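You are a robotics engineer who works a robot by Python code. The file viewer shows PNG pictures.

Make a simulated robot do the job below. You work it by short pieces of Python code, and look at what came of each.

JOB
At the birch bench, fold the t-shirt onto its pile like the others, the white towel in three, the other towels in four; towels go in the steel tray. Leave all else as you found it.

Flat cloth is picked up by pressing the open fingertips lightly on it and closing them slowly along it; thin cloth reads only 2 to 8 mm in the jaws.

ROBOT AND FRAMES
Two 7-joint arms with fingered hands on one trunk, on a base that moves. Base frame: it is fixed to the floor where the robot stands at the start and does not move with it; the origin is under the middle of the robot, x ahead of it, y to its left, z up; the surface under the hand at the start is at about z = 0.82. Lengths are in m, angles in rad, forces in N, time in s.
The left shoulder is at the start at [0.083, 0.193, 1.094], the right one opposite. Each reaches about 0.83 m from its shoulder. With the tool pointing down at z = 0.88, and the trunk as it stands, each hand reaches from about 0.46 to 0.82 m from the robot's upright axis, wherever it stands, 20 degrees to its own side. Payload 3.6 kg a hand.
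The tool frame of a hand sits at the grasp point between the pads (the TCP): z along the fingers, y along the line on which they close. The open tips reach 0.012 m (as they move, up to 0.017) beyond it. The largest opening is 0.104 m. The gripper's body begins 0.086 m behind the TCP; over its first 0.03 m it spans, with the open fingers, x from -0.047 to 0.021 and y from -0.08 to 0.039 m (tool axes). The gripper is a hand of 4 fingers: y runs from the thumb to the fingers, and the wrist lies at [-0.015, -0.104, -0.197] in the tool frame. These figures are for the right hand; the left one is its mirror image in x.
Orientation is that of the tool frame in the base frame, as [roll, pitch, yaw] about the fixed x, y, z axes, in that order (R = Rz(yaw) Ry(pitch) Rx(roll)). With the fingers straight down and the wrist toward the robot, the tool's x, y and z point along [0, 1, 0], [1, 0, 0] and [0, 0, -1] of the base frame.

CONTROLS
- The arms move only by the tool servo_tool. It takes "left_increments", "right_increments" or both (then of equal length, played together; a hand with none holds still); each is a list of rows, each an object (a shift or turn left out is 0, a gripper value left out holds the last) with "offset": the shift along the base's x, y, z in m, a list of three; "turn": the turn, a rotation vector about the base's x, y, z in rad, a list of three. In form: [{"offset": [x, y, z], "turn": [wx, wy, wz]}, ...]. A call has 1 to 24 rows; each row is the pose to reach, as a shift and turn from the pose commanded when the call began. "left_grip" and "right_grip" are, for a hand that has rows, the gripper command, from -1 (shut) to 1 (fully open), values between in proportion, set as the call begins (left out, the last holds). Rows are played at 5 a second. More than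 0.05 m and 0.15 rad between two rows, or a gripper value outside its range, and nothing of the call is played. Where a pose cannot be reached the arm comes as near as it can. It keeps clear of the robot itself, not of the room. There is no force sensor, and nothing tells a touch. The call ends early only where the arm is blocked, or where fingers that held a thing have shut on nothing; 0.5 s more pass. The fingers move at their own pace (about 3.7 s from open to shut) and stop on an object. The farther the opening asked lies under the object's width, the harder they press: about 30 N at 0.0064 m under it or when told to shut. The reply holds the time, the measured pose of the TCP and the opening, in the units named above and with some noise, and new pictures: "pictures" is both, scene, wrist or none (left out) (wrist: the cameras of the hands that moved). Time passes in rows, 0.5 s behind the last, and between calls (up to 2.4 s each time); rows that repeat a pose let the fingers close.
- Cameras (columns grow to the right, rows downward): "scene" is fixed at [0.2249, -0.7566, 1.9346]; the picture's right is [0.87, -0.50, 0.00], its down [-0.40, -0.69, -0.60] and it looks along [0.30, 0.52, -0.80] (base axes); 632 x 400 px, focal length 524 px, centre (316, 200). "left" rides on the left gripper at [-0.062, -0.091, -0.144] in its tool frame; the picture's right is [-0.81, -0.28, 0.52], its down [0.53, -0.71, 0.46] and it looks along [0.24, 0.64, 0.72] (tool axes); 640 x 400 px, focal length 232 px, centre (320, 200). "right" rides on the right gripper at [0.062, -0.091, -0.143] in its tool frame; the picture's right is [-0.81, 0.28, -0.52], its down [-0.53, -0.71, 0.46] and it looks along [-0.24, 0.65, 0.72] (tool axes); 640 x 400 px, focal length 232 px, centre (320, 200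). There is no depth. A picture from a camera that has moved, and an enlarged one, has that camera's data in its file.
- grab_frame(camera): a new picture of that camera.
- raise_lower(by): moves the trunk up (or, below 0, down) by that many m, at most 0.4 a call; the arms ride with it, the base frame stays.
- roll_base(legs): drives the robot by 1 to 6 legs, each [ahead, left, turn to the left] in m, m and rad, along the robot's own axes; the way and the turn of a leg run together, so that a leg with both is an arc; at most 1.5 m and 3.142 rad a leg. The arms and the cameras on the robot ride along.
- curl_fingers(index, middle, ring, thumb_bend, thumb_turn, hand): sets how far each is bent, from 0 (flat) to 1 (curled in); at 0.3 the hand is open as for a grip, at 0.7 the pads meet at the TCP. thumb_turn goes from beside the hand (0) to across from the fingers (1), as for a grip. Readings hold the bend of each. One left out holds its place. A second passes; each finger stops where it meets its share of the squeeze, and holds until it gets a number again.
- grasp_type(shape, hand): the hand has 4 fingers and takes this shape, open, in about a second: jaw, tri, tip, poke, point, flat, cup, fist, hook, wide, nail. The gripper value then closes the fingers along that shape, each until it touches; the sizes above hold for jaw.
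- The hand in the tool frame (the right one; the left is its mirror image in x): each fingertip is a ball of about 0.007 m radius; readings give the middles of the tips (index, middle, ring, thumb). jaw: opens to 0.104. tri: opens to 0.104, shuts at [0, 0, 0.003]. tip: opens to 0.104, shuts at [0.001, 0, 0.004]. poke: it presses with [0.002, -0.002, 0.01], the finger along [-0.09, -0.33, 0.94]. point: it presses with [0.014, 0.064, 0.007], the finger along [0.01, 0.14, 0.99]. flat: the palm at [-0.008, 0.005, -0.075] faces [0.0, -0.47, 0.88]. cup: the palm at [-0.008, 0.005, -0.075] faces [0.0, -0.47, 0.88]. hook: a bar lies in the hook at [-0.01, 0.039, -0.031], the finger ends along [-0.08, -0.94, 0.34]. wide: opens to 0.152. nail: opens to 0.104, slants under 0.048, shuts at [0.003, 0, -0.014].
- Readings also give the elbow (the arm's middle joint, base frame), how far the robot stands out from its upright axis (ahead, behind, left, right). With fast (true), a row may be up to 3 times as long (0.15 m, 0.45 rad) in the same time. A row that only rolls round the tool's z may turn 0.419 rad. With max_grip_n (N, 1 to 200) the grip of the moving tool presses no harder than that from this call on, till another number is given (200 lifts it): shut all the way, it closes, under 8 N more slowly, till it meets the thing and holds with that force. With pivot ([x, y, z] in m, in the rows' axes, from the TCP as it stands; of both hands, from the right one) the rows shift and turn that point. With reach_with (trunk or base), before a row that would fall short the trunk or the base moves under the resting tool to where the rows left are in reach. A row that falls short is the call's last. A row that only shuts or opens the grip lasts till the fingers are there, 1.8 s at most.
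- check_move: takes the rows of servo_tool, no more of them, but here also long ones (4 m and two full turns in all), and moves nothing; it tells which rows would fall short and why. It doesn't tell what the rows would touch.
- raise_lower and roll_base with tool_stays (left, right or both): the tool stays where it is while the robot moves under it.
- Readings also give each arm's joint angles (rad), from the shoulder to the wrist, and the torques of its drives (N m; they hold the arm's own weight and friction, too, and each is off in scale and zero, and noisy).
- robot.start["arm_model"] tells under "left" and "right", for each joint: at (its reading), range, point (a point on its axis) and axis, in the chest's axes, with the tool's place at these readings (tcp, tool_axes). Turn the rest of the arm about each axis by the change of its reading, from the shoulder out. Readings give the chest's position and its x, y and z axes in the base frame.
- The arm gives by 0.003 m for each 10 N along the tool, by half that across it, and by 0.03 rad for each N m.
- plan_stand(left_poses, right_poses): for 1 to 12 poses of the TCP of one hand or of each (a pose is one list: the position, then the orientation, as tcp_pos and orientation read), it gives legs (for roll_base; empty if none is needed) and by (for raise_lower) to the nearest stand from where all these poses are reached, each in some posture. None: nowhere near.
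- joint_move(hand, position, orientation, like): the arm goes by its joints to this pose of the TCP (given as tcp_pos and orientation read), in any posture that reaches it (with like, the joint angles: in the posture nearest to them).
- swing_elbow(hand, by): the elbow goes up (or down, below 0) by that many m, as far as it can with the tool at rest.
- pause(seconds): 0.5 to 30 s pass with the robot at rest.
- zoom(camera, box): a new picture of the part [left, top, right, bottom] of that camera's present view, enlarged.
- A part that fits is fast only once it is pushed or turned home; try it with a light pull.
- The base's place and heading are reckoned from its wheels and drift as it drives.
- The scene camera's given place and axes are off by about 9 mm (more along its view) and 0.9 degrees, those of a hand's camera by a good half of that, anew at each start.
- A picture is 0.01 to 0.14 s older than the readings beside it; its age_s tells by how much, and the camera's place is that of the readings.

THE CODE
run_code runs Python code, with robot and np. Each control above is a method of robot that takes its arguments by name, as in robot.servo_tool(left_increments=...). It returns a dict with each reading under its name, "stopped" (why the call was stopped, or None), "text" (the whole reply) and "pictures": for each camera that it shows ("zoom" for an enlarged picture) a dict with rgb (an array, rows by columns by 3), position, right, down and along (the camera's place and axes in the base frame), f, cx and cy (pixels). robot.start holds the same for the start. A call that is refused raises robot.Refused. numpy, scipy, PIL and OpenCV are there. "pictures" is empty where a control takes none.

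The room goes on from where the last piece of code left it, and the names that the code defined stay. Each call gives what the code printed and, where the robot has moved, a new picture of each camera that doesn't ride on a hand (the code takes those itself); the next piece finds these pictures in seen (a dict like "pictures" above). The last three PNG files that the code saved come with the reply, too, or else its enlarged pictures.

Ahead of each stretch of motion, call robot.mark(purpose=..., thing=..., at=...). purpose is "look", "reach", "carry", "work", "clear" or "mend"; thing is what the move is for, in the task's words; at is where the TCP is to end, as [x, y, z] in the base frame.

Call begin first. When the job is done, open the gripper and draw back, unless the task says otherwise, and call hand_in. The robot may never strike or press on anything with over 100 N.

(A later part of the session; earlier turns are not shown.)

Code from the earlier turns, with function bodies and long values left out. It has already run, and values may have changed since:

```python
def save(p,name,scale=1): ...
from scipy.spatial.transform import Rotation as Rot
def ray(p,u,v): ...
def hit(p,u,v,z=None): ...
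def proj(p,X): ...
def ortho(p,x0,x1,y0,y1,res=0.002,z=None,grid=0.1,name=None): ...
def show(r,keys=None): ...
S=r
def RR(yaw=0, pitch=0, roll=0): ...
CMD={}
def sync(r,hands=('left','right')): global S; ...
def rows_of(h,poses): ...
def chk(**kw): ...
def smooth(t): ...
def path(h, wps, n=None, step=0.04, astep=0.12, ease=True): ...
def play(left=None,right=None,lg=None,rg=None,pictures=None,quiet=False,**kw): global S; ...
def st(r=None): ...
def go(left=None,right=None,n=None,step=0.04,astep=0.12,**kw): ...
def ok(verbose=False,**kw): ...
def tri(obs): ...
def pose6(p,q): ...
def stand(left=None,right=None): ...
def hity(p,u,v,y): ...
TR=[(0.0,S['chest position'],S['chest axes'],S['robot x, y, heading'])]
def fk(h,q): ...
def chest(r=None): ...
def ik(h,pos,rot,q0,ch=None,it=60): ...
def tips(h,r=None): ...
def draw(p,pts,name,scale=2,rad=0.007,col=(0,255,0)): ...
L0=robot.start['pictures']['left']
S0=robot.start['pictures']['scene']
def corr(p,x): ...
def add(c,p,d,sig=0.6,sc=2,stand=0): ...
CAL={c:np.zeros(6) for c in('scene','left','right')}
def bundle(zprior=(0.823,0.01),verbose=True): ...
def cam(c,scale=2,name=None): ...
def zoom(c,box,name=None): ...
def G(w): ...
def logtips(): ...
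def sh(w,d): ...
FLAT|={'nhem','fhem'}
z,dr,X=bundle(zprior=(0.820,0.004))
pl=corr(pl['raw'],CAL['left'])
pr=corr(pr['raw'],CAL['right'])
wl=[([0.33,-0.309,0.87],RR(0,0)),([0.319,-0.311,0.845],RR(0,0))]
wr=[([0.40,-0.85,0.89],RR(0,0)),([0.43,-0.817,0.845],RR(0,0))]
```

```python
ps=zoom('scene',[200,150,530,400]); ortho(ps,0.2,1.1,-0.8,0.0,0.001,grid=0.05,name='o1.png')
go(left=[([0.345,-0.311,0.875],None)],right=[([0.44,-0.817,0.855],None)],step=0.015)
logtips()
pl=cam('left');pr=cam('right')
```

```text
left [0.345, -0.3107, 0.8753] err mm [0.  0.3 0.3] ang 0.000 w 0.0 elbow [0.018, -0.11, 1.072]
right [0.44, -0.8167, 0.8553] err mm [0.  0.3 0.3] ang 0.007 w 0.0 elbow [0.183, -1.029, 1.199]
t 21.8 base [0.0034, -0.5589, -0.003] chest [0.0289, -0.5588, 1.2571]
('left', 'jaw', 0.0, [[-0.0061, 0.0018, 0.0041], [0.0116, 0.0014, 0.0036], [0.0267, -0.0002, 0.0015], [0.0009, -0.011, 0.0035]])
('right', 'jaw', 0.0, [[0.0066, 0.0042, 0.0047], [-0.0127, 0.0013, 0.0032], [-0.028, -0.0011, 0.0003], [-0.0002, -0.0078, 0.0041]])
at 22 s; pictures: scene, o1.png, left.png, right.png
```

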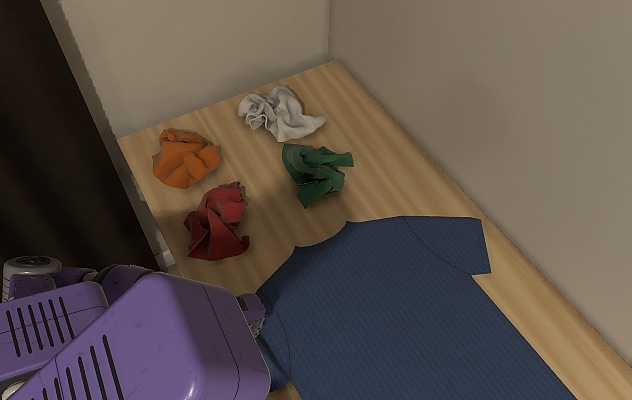

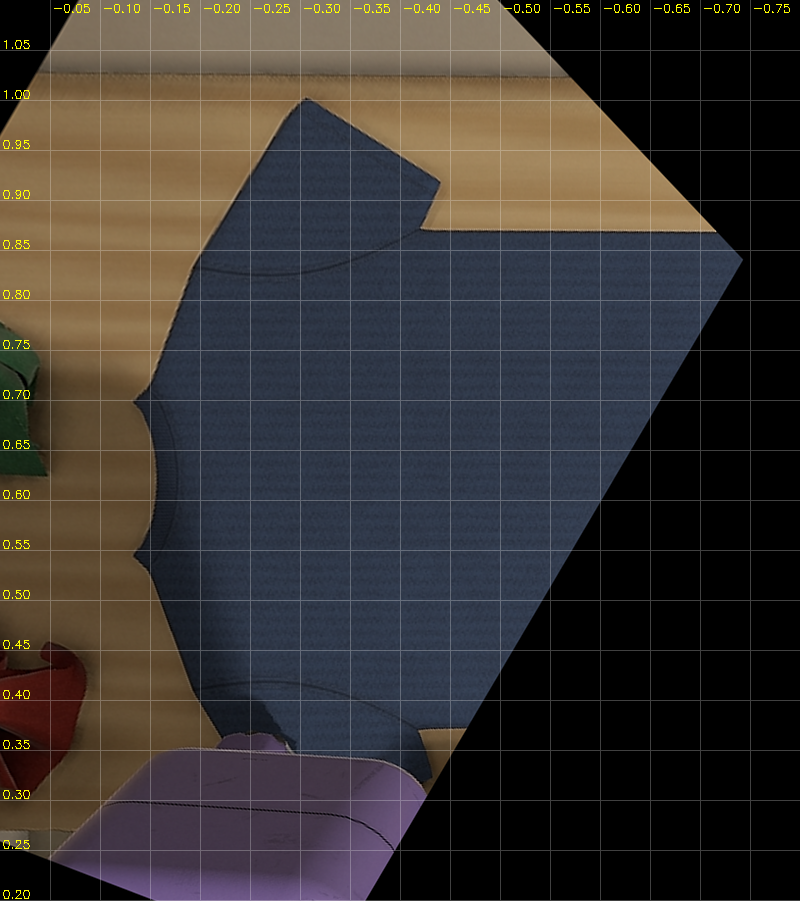

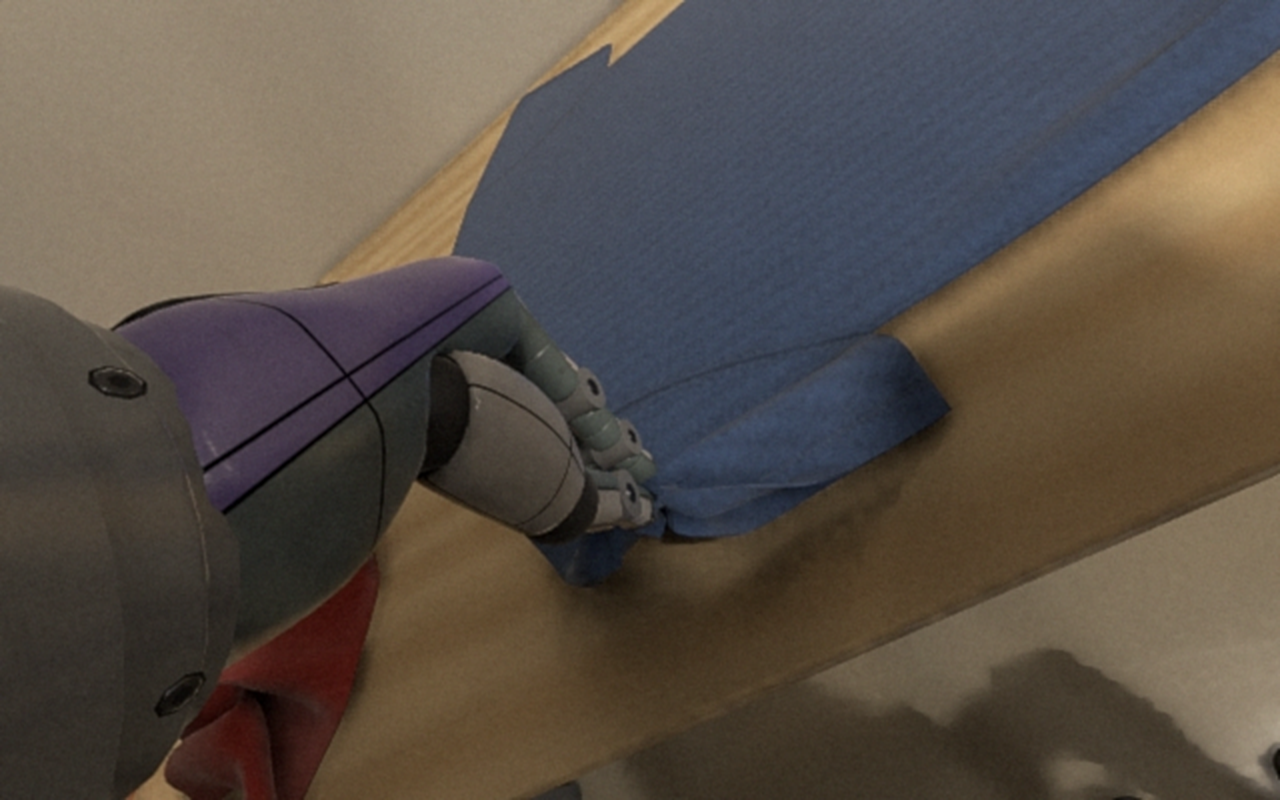

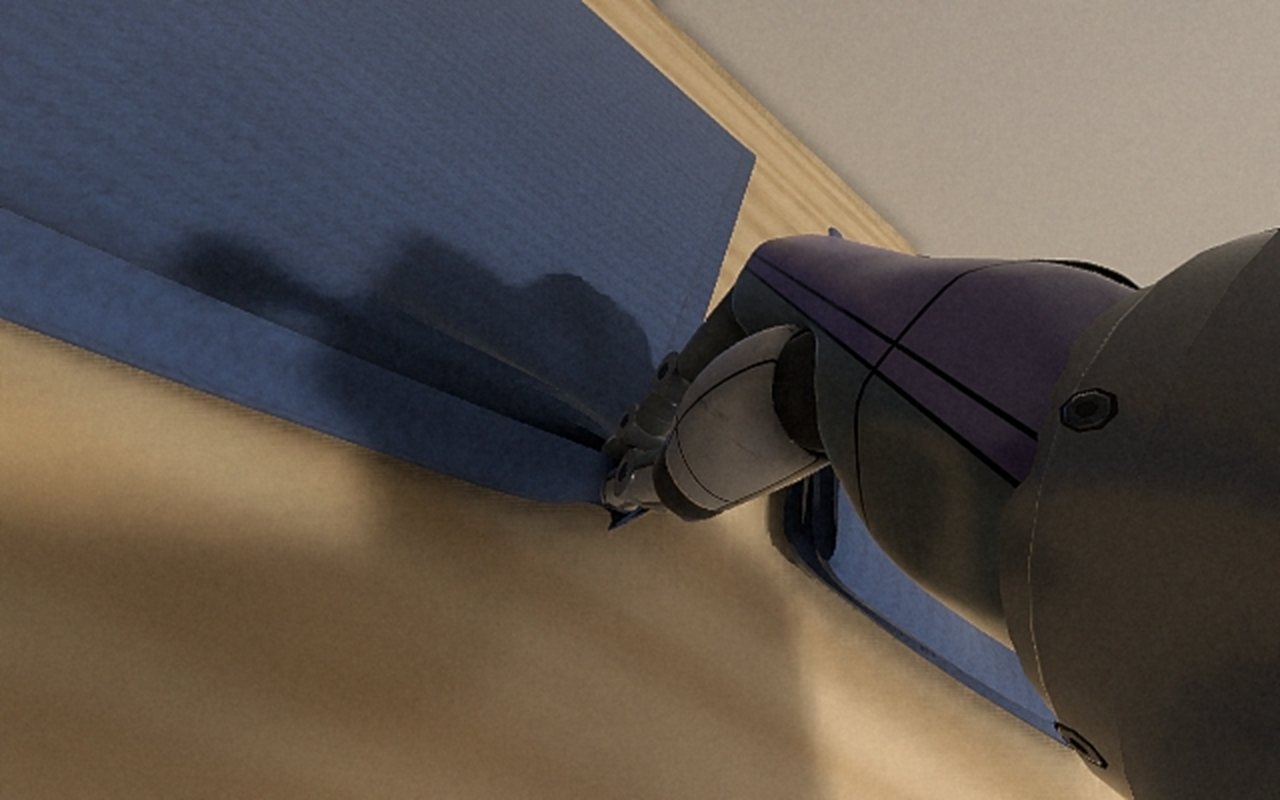

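```python
def arc(xf,d,th,k=0.9,z0=0.834):
    # point on a rounded triangle; th 0..pi from the start side (d signed: start = xf+d)
    c,s=np.cos(th),np.sin(th); r=1/(abs(c)**1.45+(abs(s)/k)**1.45)**(1/1.45)
    return xf+d*r*c, z0+abs(d)*r*s
def pair(xf,dl,dr,yl,yr,ths,extra=0.002,k=0.95,zend=0.0,ql=None,qr=None):
    D=np.hypot(dl-dr,yl-yr)+extra; A=[];B=[]
    for i,th in enumerate(ths):
        xl,zl=arc(xf,dl,th,k);xr,zr=arc(xf,dr,th,k)
        zl+=zend*th/np.pi; zr+=zend*th/np.pi
        dy=np.sqrt(D*D-(xl-xr)**2-(zl-zr)**2); ym=(yl+yr)/2
        A.append((np.array([xl,ym+dy/2,zl]),ql(th) if ql else RR()));B.append((np.array([xr,ym-dy/2,zr]),qr(th) if qr else RR()))
    return A,B
robot.mark(purpose='work',thing='t-shirt',at=[0.644,-0.311,0.845])
A,B=pair(0.483,-0.163,-0.053,-0.311,-0.817,np.radians(np.linspace(30,150,12)),zend=0.008)
print(np.round([a[0] for a in A],3),np.round([a[0] for a in B],3))
if ok(True,left=A,right=B):
    play(left=A,right=B)
    pl=cam('left');pr=cam('right')
```

```text
[[ 0.359 -0.309  0.907]
 [ 0.377 -0.308  0.927]
 [ 0.397 -0.308  0.946]
 [ 0.418 -0.308  0.962]
 [ 0.442 -0.309  0.977]
 [ 0.469 -0.309  0.989]
 [ 0.497 -0.309  0.99 ]
 [ 0.524 -0.309  0.979]
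 [ 0.548 -0.308  0.965]
 [ 0.569 -0.308  0.949]
 [ 0.589 -0.308  0.932]
 [ 0.607 -0.309  0.912]] [[ 0.443 -0.819  0.859]
 [ 0.449 -0.82   0.866]
 [ 0.455 -0.82   0.872]
 [ 0.462 -0.82   0.878]
 [ 0.47  -0.819  0.883]
 [ 0.478 -0.819  0.887]
 [ 0.488 -0.819  0.888]
 [ 0.496 -0.819  0.884]
 [ 0.504 -0.82   0.88 ]
 [ 0.511 -0.82   0.875]
 [ 0.517 -0.82   0.87 ]
 [ 0.523 -0.819  0.864]]
left [0.6065, -0.3083, 0.9124] err mm [-0.6  0.3  0.1] ang 0.002 w 0.0 elbow [0.232, -0.205, 1.055]
right [0.5229, -0.8185, 0.8645] err mm [-0.4  0.9  0.5] ang 0.005 w 0.0 elbow [0.228, -1.002, 1.2]
t 24.9 base [0.0034, -0.5589, -0.003] chest [0.0285, -0.5587, 1.2571]
at 26 s; pictures: scene, left.png, right.png
```

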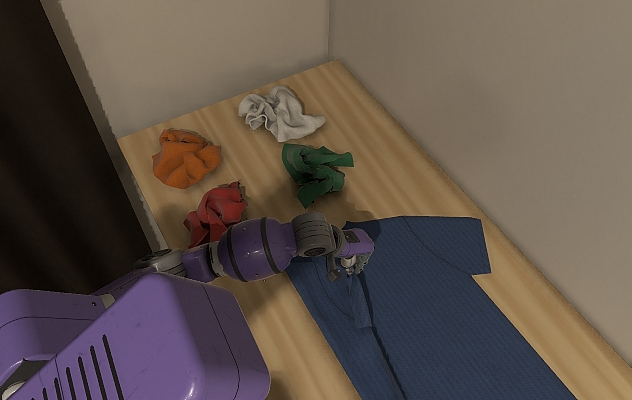

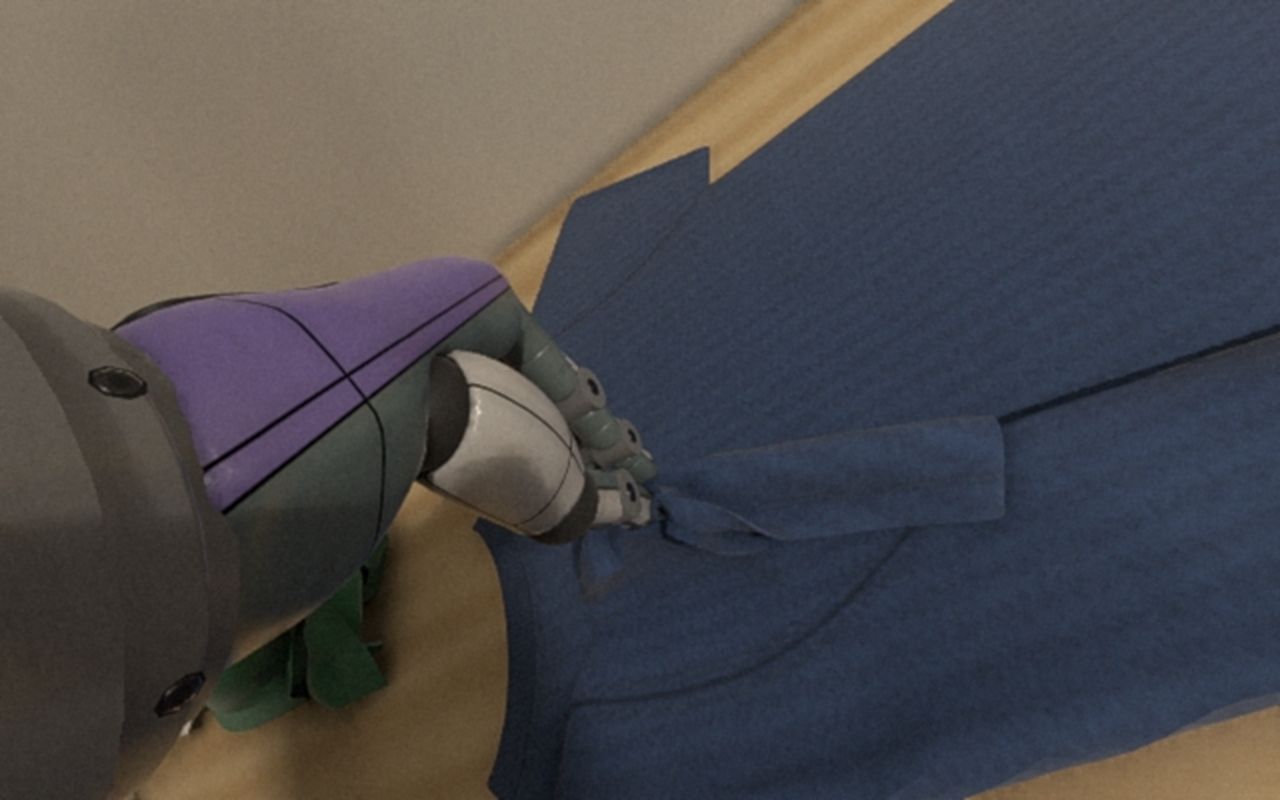

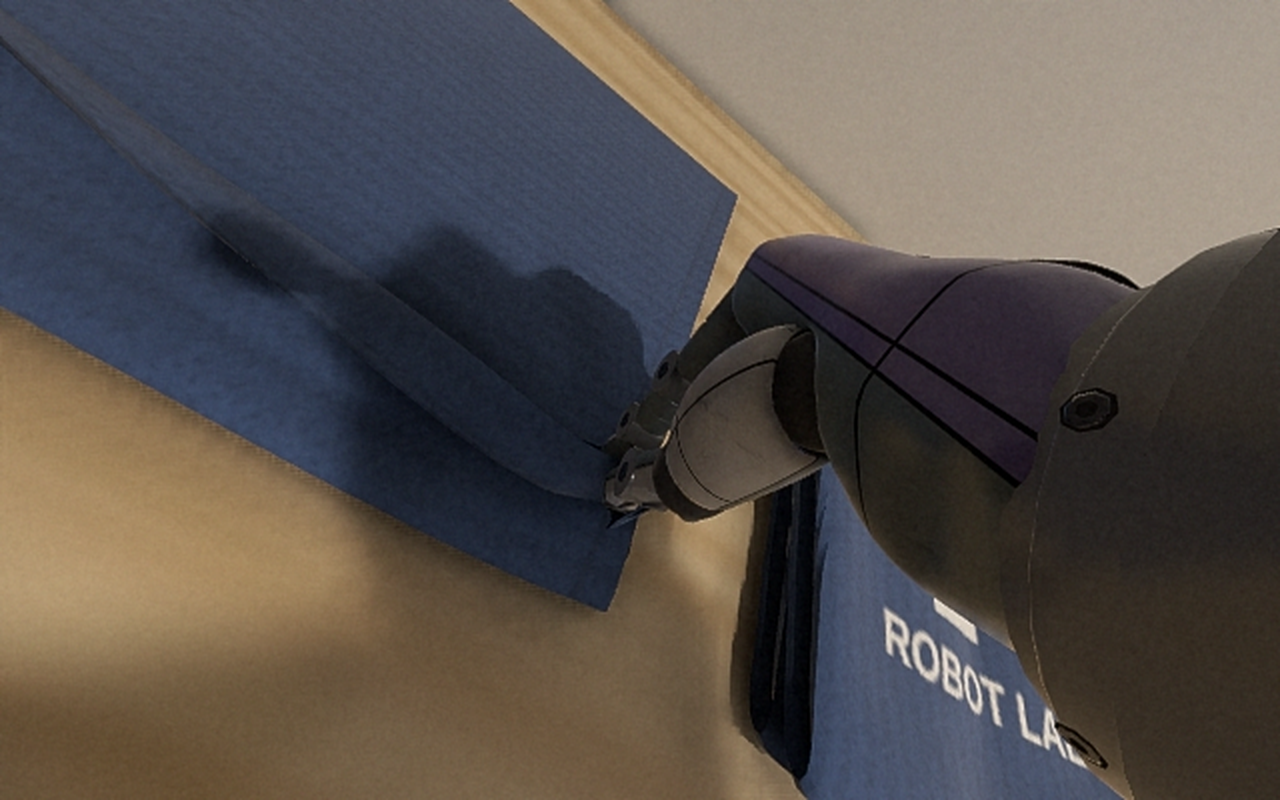

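```python
ps=zoom('scene',[230,170,530,400]); 
a=ortho(ps,0.35,0.95,-0.9,-0.05,0.001,grid=0.05,name='o1.png')
ortho(pl,0.35,0.95,-0.9,-0.05,0.001,grid=0.05,name='o2.png')
ortho(pr,0.35,0.95,-1.0,-0.15,0.001,grid=0.05,name='o3.png');
```

```text
at 29 s; pictures: o1.png, o2.png, o3.png
```

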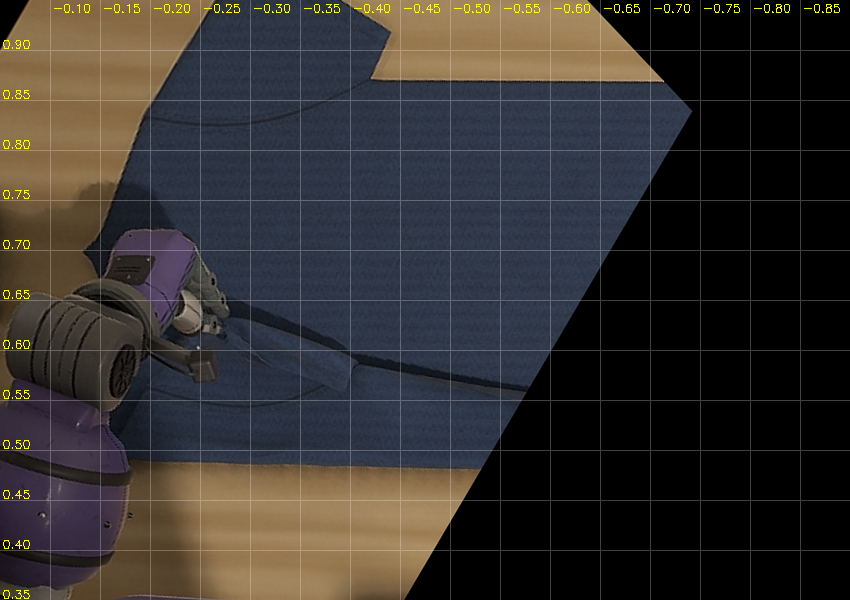

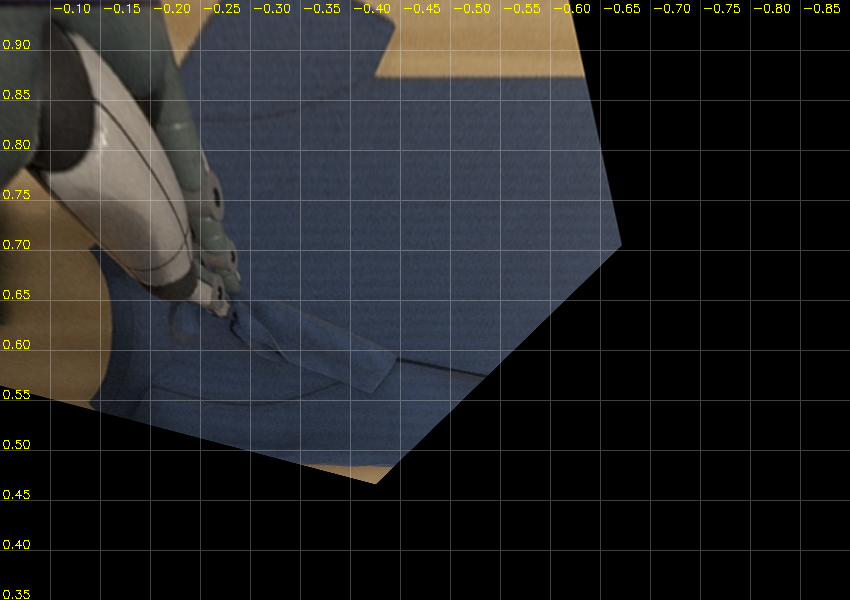

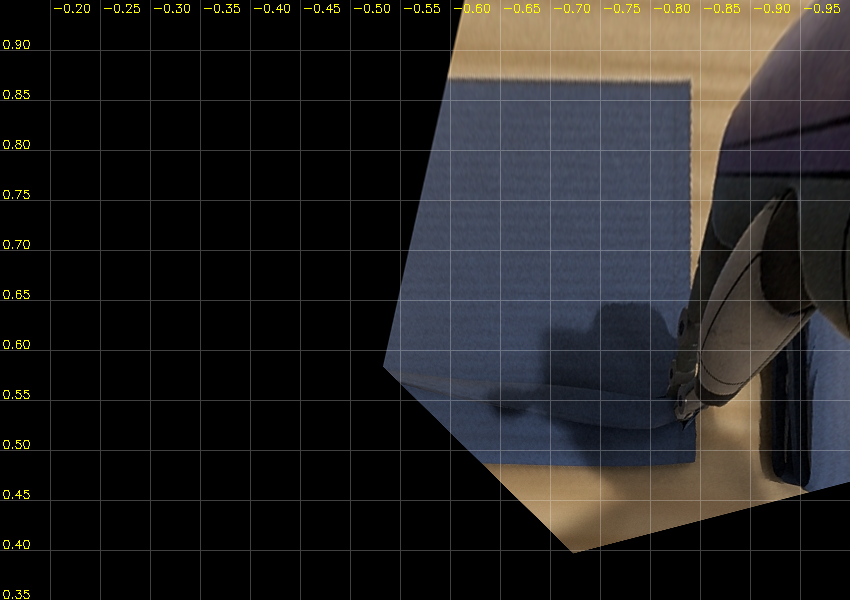

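```python
A=path('left',[([0.632,-0.309,0.875],RR()),([0.646,-0.309,0.843],RR())],n=4); B=path('right',[([0.531,-0.819,0.852],RR()),([0.536,-0.819,0.842],RR())],n=4)
play(left=A,right=B)
robot.mark(purpose='clear',thing='t-shirt',at=[0.70,-0.31,0.90])
A=path('left',[([0.70,-0.309,0.840],RR())],n=7); B=path('right',[([0.59,-0.819,0.840],RR())],n=7)
A=[CMD['left']]+A;B=[CMD['right']]+B
play(left=A,right=B,lg=G(0.035),rg=G(0.035))
go(left=[([0.69,-0.31,0.92],RR())],right=[([0.62,-0.82,0.93],RR())],step=0.03)
pl=cam('left');pr=cam('right')
ps=zoom('scene',[230,170,530,400],'z1.png');
```

```text
left [0.646, -0.3087, 0.8436] err mm [0.  0.3 0.6] ang 0.003 w 0.0 elbow [0.257, -0.244, 1.051]
right [0.536, -0.8182, 0.8434] err mm [0.  0.8 1.4] ang 0.007 w 0.0 elbow [0.242, -0.991, 1.192]
t 30.0 base [0.0034, -0.559, -0.003] chest [0.0288, -0.5589, 1.2567]
left [0.6996, -0.3083, 0.8393] err mm [-0.4  0.7 -0.7] ang 0.003 w 0.0355 elbow [0.313, -0.296, 1.097]
right [0.59, -0.8183, 0.8409] err mm [0.  0.7 0.9] ang 0.005 w 0.0367 elbow [0.273, -0.96, 1.189]
t 32.9 base [0.0034, -0.559, -0.003] chest [0.029, -0.5588, 1.2566]
left [0.69, -0.3094, 0.9196] err mm [ 0.   0.6 -0.4] ang 0.000 w 0.0348 elbow [0.299, -0.261, 1.096]
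right [0.6198, -0.8197, 0.9302] err mm [-0.2  0.3  0.2] ang 0.005 w 0.0367 elbow [0.279, -0.962, 1.236]
t 34.5 base [0.0034, -0.5589, -0.003] chest [0.0288, -0.5587, 1.2572]
at 35 s; pictures: scene, left.png, right.png, z1.png
```

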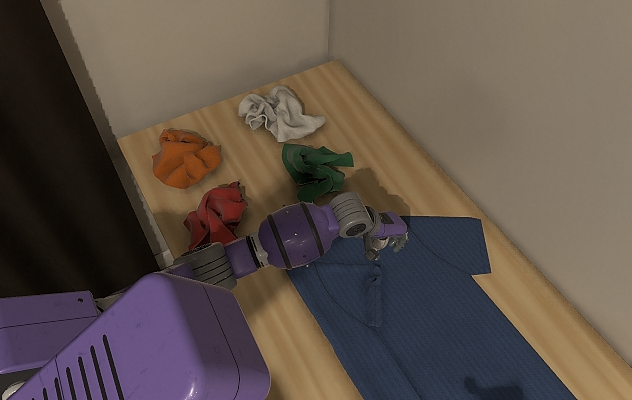

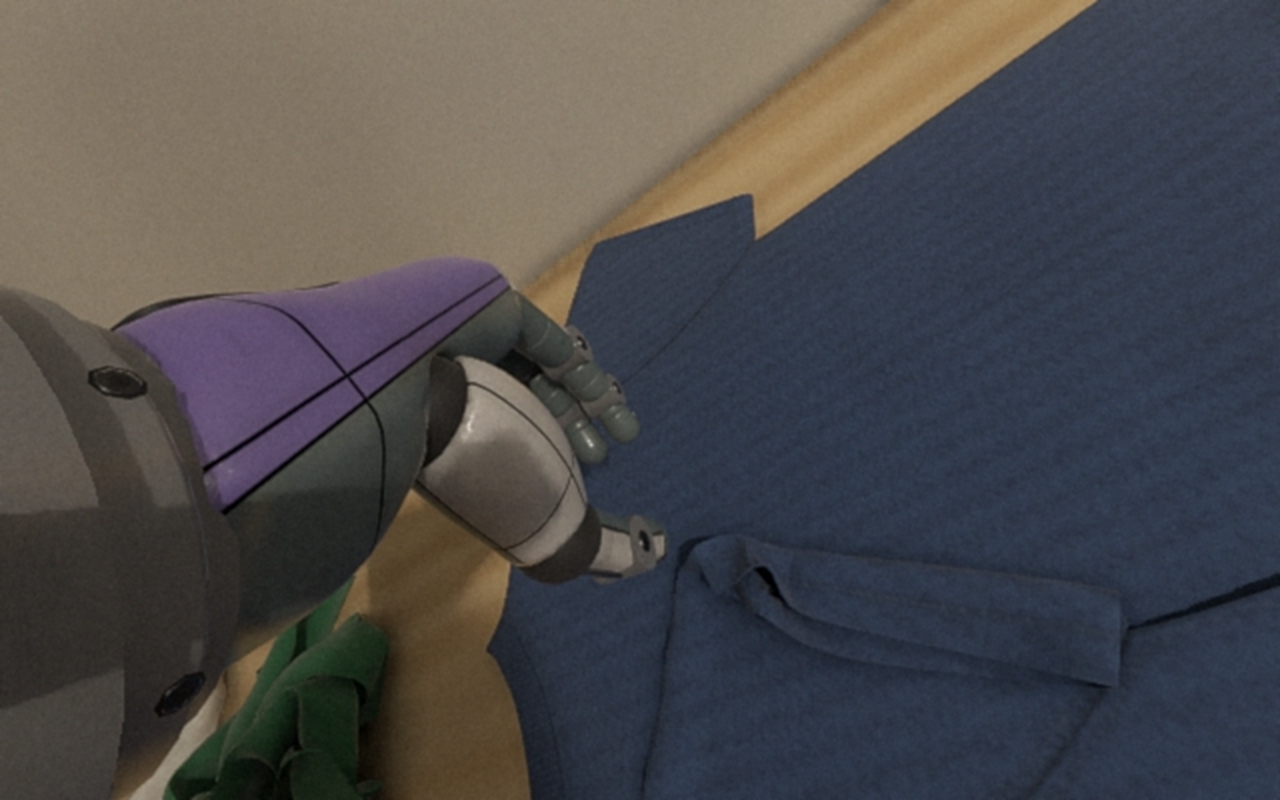

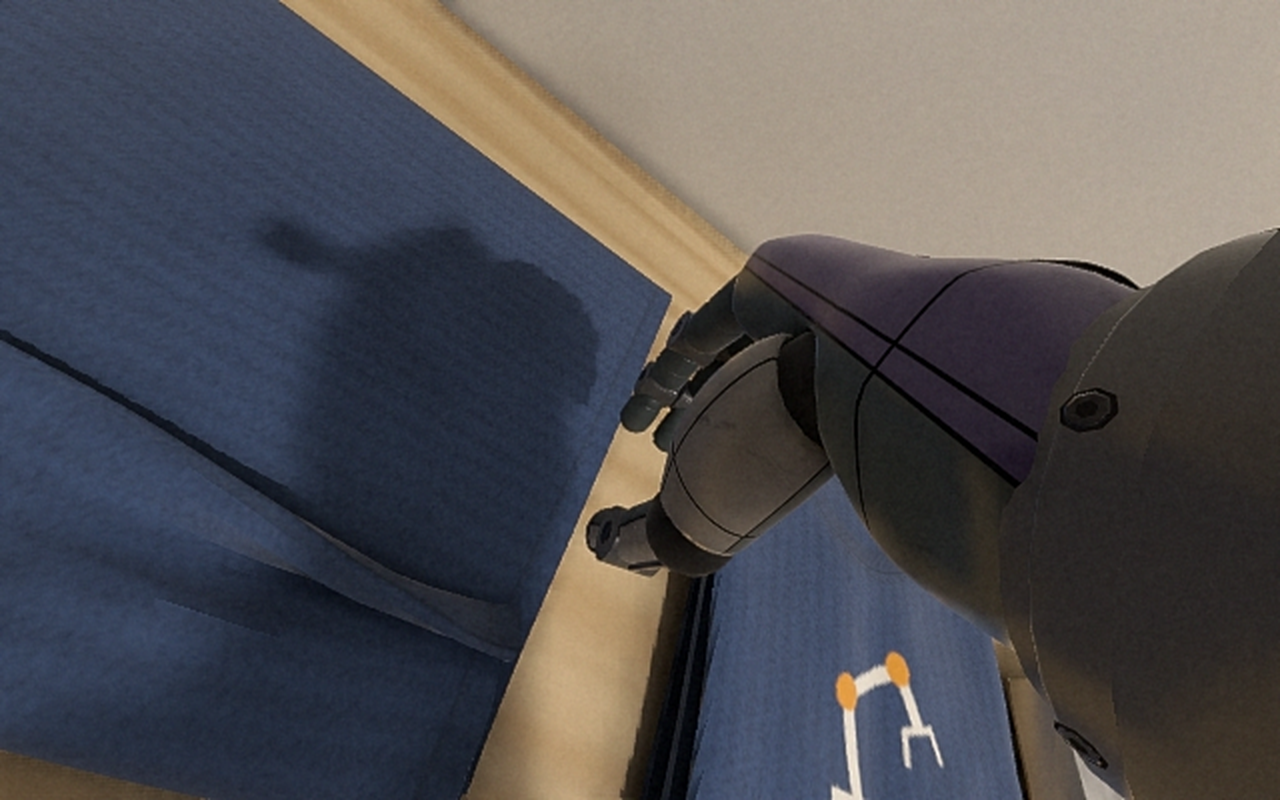

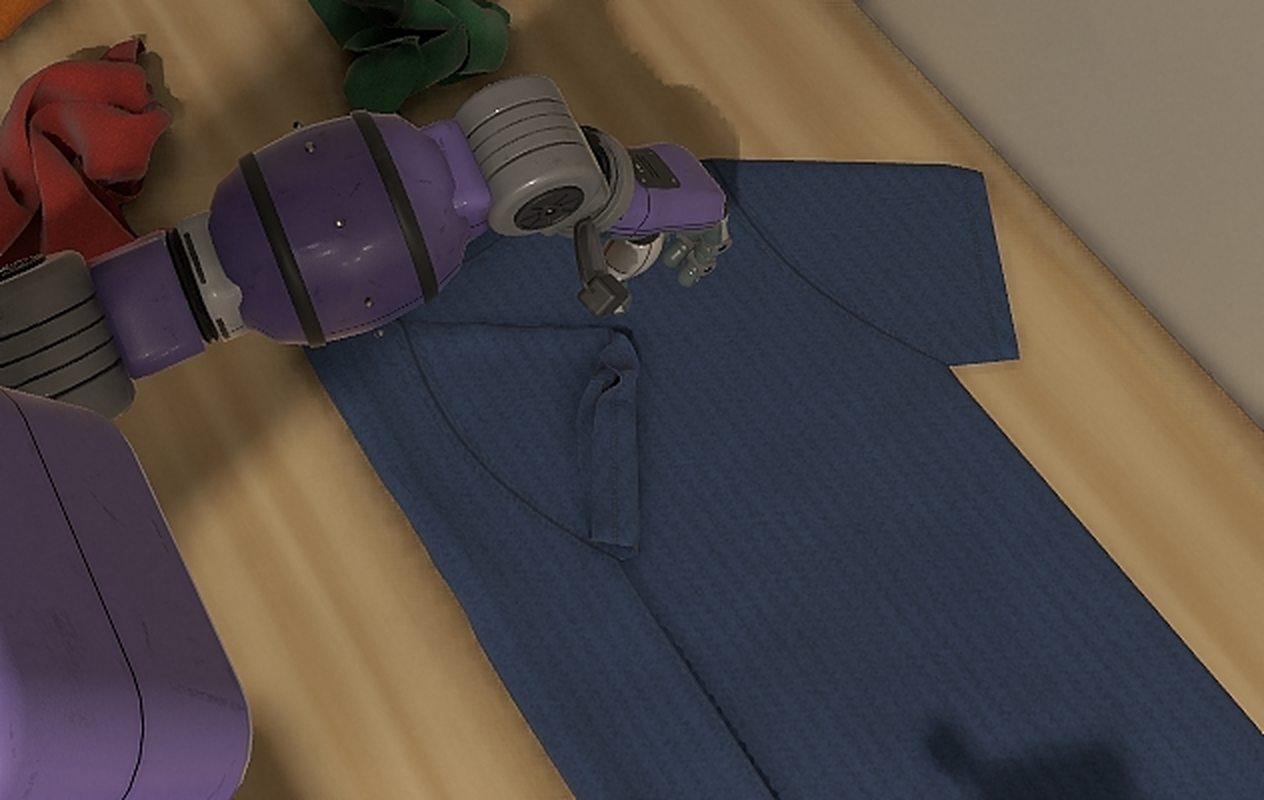

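```python
a=ortho(ps,0.4,1.05,-0.9,-0.05,0.001,grid=0.05,name='o1.png')
zr=zoom('right',[0,120,400,400],'z2.png')
ortho(zr,0.4,0.95,-1.0,-0.45,0.0007,grid=0.05,name='o3.png');
```

```text
at 35 s; pictures: o1.png, z2.png, o3.png
```

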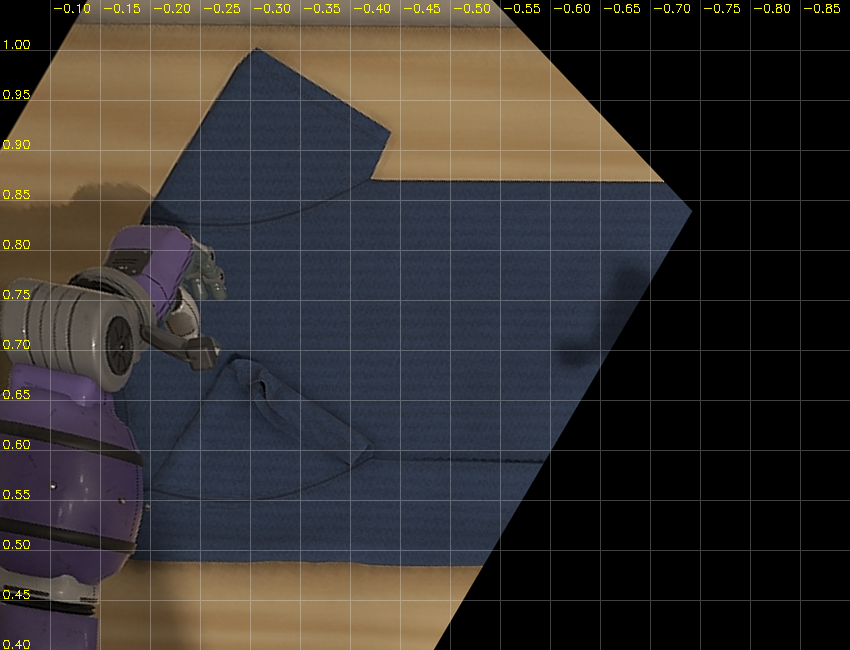

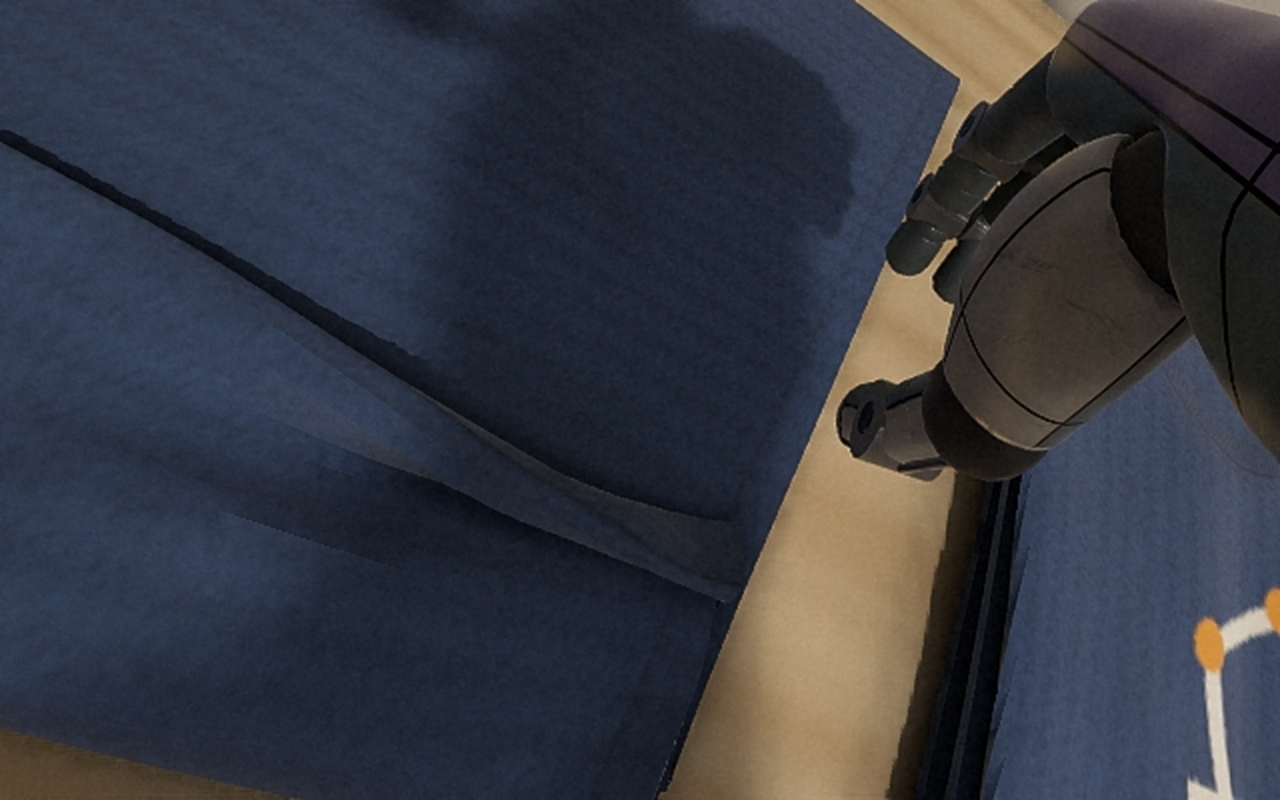

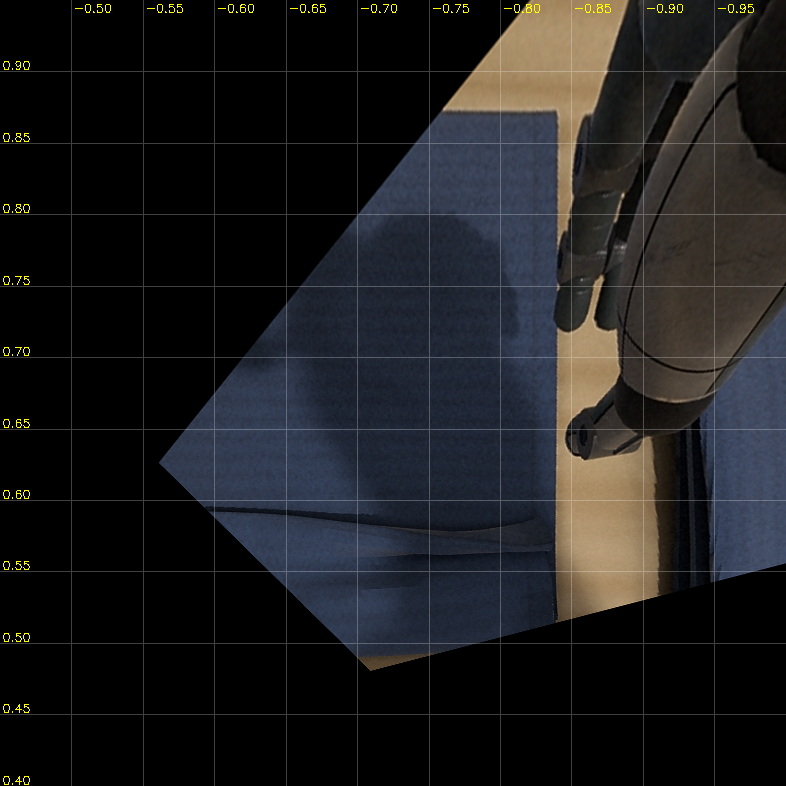

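```python
def plane(p,a,b):
    o,d1=ray(p,*a);_,d2=ray(p,*b); n=np.cross(d1,d2); n/=np.linalg.norm(n); return n,n@o
n1,c1=plane(corr(S0,CAL['scene']),(660/2,5/2),(657/2,115/2)); n2,c2=plane(corr(L0,CAL['left']),(12/2,78/2),(325/2,280/2))
print(n1,n2)
for zz in(0.85,1.0): print(np.linalg.solve([n1[:2],n2[:2]],[c1-n1[2]*zz,c2-n2[2]*zz]))
for dx in (0.22,0.25,0.27):
    d=np.array([-dx,0,0])
    wl=[([0.97,-0.31,0.86],RR(0,0)),([0.97,-0.31,0.83],RR(0,0)),([0.76,-0.31,1.0],RR(0,10)),([0.58,-0.30,0.84],RR(0,20)),([0.52,-0.30,0.84],RR(0,20))]
    wr=[([0.85,-0.82,0.86],RR(0,0)),([0.85,-0.82,0.83],RR(0,0)),([0.76,-0.82,0.89],RR(0,10)),([0.70,-0.82,0.84],RR(0,20)),([0.64,-0.82,0.84],RR(0,20))]
    print(dx,ok(True,left=sh(wl,d)),ok(True,right=sh(wr,d)))
```

```text
[-0.84360912  0.5369319  -0.00527175] [-0.53647376  0.84391143  0.00306619]
[1.05358991 0.53481962]
[1.05143298 0.53290347]
left hand would fall short: row 1, 2 (row 1: the arm is stretched; short by 0.033 m and 0.0 rad; another posture of the arm reaches the last pose; with reach_with the robot looks for a place from which the rows are in reach)
right hand would fall short: row 4, 5 (row 4: joint 5, 7 at its end (1 is at the shoulder); short by 0.037 m and 0.087 rad; another posture of the arm reaches the last pose; with reach_with the robot looks for a place from which the rows are in reach)
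0.22 False False
left hand would fall short: row 2 (row 2: the arm is stretched; short by 0.03 m and 0.0 rad; another posture of the arm reaches the last pose; with reach_with the robot looks for a place from which the rows are in reach)
right hand would fall short: row 4, 5 (row 4: joint 5 at its end (1 is at the shoulder); short by 0.055 m and 0.122 rad; another posture of the arm reaches the last pose; with reach_with the robot looks for a place from which the rows are in reach)
0.25 False False
right hand would fall short: row 4, 5 (row 4: joint 5 at its end (1 is at the shoulder); short by 0.054 m and 0.122 rad; another posture of the arm reaches the last pose; with reach_with the robot looks for a place from which the rows are in reach)
0.27 True False
at 35 s; pictures: scene
```

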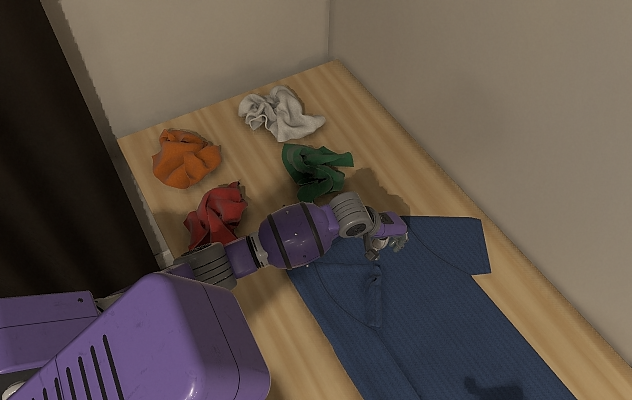

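```python
def chest_at(base,tr):
    # tr: trunk height relative to start
    zs=[t[0] for t in TR]
    xs=[];ps=[];hs=[]
    for t in TR:
        b=t[3]; c=np.array(t[1]); xs.append((c[0]-b[0])*np.cos(b[2])+(c[1]-b[1])*np.sin(b[2])); hs.append(c[2]); ps.append(np.arcsin(-t[2][0][2]))
    deg=min(2,len(set(np.round(zs,2)))-1)
    f=lambda v:np.polyval(np.polyfit(zs,v,deg),tr)
    Rz=Rot.from_euler('z',base[2]).as_matrix()
    return np.array([base[0],base[1],0])+Rz@[f(xs),0,f(hs)], Rz@Rot.from_euler('y',f(ps)).as_matrix()
def follow(h,wps,ch,q0=None,sub=3):
    q=np.array(q0 if q0 is not None else S[h+'_joint angles']); out=[]; prev=None
    for p,r in wps:
        p=np.array(p,float); worst=0
        for k in range(1,(sub if prev else 1)+1):
            t=k/sub if prev else 1
            pp=prev[0]*(1-t)+p*t if prev else p
            rr=Rot.from_rotvec((r*prev[1].inv()).as_rotvec()*t)*prev[1] if prev else r
            q,e,el=ik(h,pp,rr,q,ch); worst=max(worst,e)
        out.append((worst,q.copy(),el)); prev=(p,r)
    return out
def rep(h,wps,ch,q0=None,full=False):
    o=follow(h,wps,ch,q0)
    if full:
        for (e,q,el),(p,r) in zip(o,wps): print('   ',np.round(p,2),'%.3f'%e,np.round(q,2),np.round(el,2))
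    return ' '.join('ok' if e<1e-3 else '%.3f'%e for e,_,_ in o)
wl=[([0.97,-0.31,0.87],RR(0,0)),([0.97,-0.31,0.83],RR(0,0)),([0.76,-0.31,1.0],RR(0,10)),([0.58,-0.30,0.84],RR(0,15)),([0.53,-0.30,0.84],RR(0,15))]
wr=[([0.85,-0.82,0.86],RR(0,0)),([0.85,-0.82,0.83],RR(0,0)),([0.76,-0.82,0.89],RR(0,5)),([0.70,-0.82,0.84],RR(0,10)),([0.64,-0.82,0.84],RR(0,10))]
for base,tr in [((0.19,-0.52,-0.26),0.1),((0.21,-0.52,-0.26),0.1),((0.21,-0.52,-0.26),0.15),((0.20,-0.50,-0.40),0.15),((0.20,-0.50,-0.40),0.12),((0.18,-0.48,-0.5),0.12)]:
    ch=chest_at(base,tr); print(base,tr,'|',rep('left',wl,ch),'|',rep('right',wr,ch))
rep('right',wr,chest_at((0.20,-0.50,-0.40),0.12),full=True)
```

```text
(0.19, -0.52, -0.26) 0.1 | ok ok ok ok 0.019 | ok ok ok ok ok
(0.21, -0.52, -0.26) 0.1 | ok ok ok 0.009 0.025 | ok ok ok ok ok
(0.21, -0.52, -0.26) 0.15 | ok 0.006 0.228 0.297 0.289 | ok 0.002 ok ok ok
(0.2, -0.5, -0.4) 0.15 | ok ok ok ok ok | 0.029 0.037 0.006 ok ok
(0.2, -0.5, -0.4) 0.12 | ok ok ok 0.003 0.011 | 0.015 0.022 ok ok ok
(0.18, -0.48, -0.5) 0.12 | ok ok ok 0.001 0.011 | 0.053 0.059 0.033 ok ok
    [ 0.85 -0.82  0.86] 0.015 [ 1.74  0.08 -1.8   0.53 -1.57  0.59 -3.  ] [ 0.45 -0.81  1.14]
    [ 0.85 -0.82  0.83] 0.022 [ 1.69  0.06 -1.83  0.49 -1.57  0.54 -3.  ] [ 0.45 -0.81  1.13]
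    [ 0.76 -0.82  0.89] 0.000 [ 1.95  0.47 -2.05  1.34 -2.09  0.51 -2.23] [ 0.39 -0.92  1.2 ]
    [ 0.7  -0.82  0.84] 0.000 [ 1.75  0.67 -1.94  1.6  -2.68  0.55 -1.87] [ 0.34 -0.95  1.16]
    [ 0.64 -0.82  0.84] 0.000 [ 1.71  0.84 -1.92  1.84 -2.82  0.64 -1.8 ] [ 0.29 -0.98  1.15]
at 35 s; pictures: none, as the robot has not moved
```

```python
def leg_to(x,y,th,frm=None):
    b=frm if frm is not None else S['robot x, y, heading']
    d=Rot.from_euler('z',-b[2]).apply([x-b[0],y-b[1],0])[:2]; t=th-b[2]
    V=np.eye(2) if abs(t)<1e-4 else np.array([[np.sin(t)/t,-(1-np.cos(t))/t],[(1-np.cos(t))/t,np.sin(t)/t]])
    a=np.linalg.solve(V,d); return [float(a[0]),float(a[1]),float(t)]
def base_to(x,y,th,via=(),**kw):
    legs=[];frm=None
    for w in list(via)+[(x,y,th)]:
        legs.append(leg_to(*w,frm=frm)); frm=w
    t0=S['time_s']
    r=robot.roll_base(legs=legs,**kw)
    if r['stopped']: print('STOPPED',r['stopped'])
    sync(r); st(r); print('took',r['time_s']-t0); return r
TRK=0.15
def trunk(by,**kw):
    global TRK
    r=robot.raise_lower(by=by,**kw)
    if r['stopped']: print('STOPPED',r['stopped'])
    sync(r); TRK=0.211-r['trunk travel left (down, up)'][1]
    TR.append((TRK,S['chest position'],S['chest axes'],S['robot x, y, heading'])); st(r); print('trunk',TRK); return r
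robot.mark(purpose='reach',thing='t-shirt',at=[0.97,-0.312,0.835])
trunk(-0.04,tool_stays='both')
base_to(0.20,-0.52,-0.26)
pl=cam('left');pr=cam('right')
```

```text
left [0.6899, -0.3096, 0.9207] err mm [0. 0. 0.] ang 0.000 w 0.0348 elbow [0.308, -0.24, 1.055]
right [0.62, -0.8195, 0.9308] err mm [0. 0. 0.] ang 0.000 w 0.0367 elbow [0.278, -0.98, 1.209]
t 35.9 base [0.0034, -0.5589, -0.003] chest [0.045, -0.5588, 1.2137]
trunk 0.11099999999999999
left [0.929, -0.4612, 0.9193] err mm [0. 0. 0.] ang 0.000 w 0.0348 elbow [0.578, -0.294, 1.055]
right [0.7271, -0.9348, 0.93] err mm [0. 0. 0.] ang 0.000 w 0.0367 elbow [0.354, -0.999, 1.208]
t 37.9 base [0.1973, -0.518, -0.269] chest [0.2415, -0.5314, 1.2136]
took 2.0
at 38 s; pictures: scene, left.png, right.png
```

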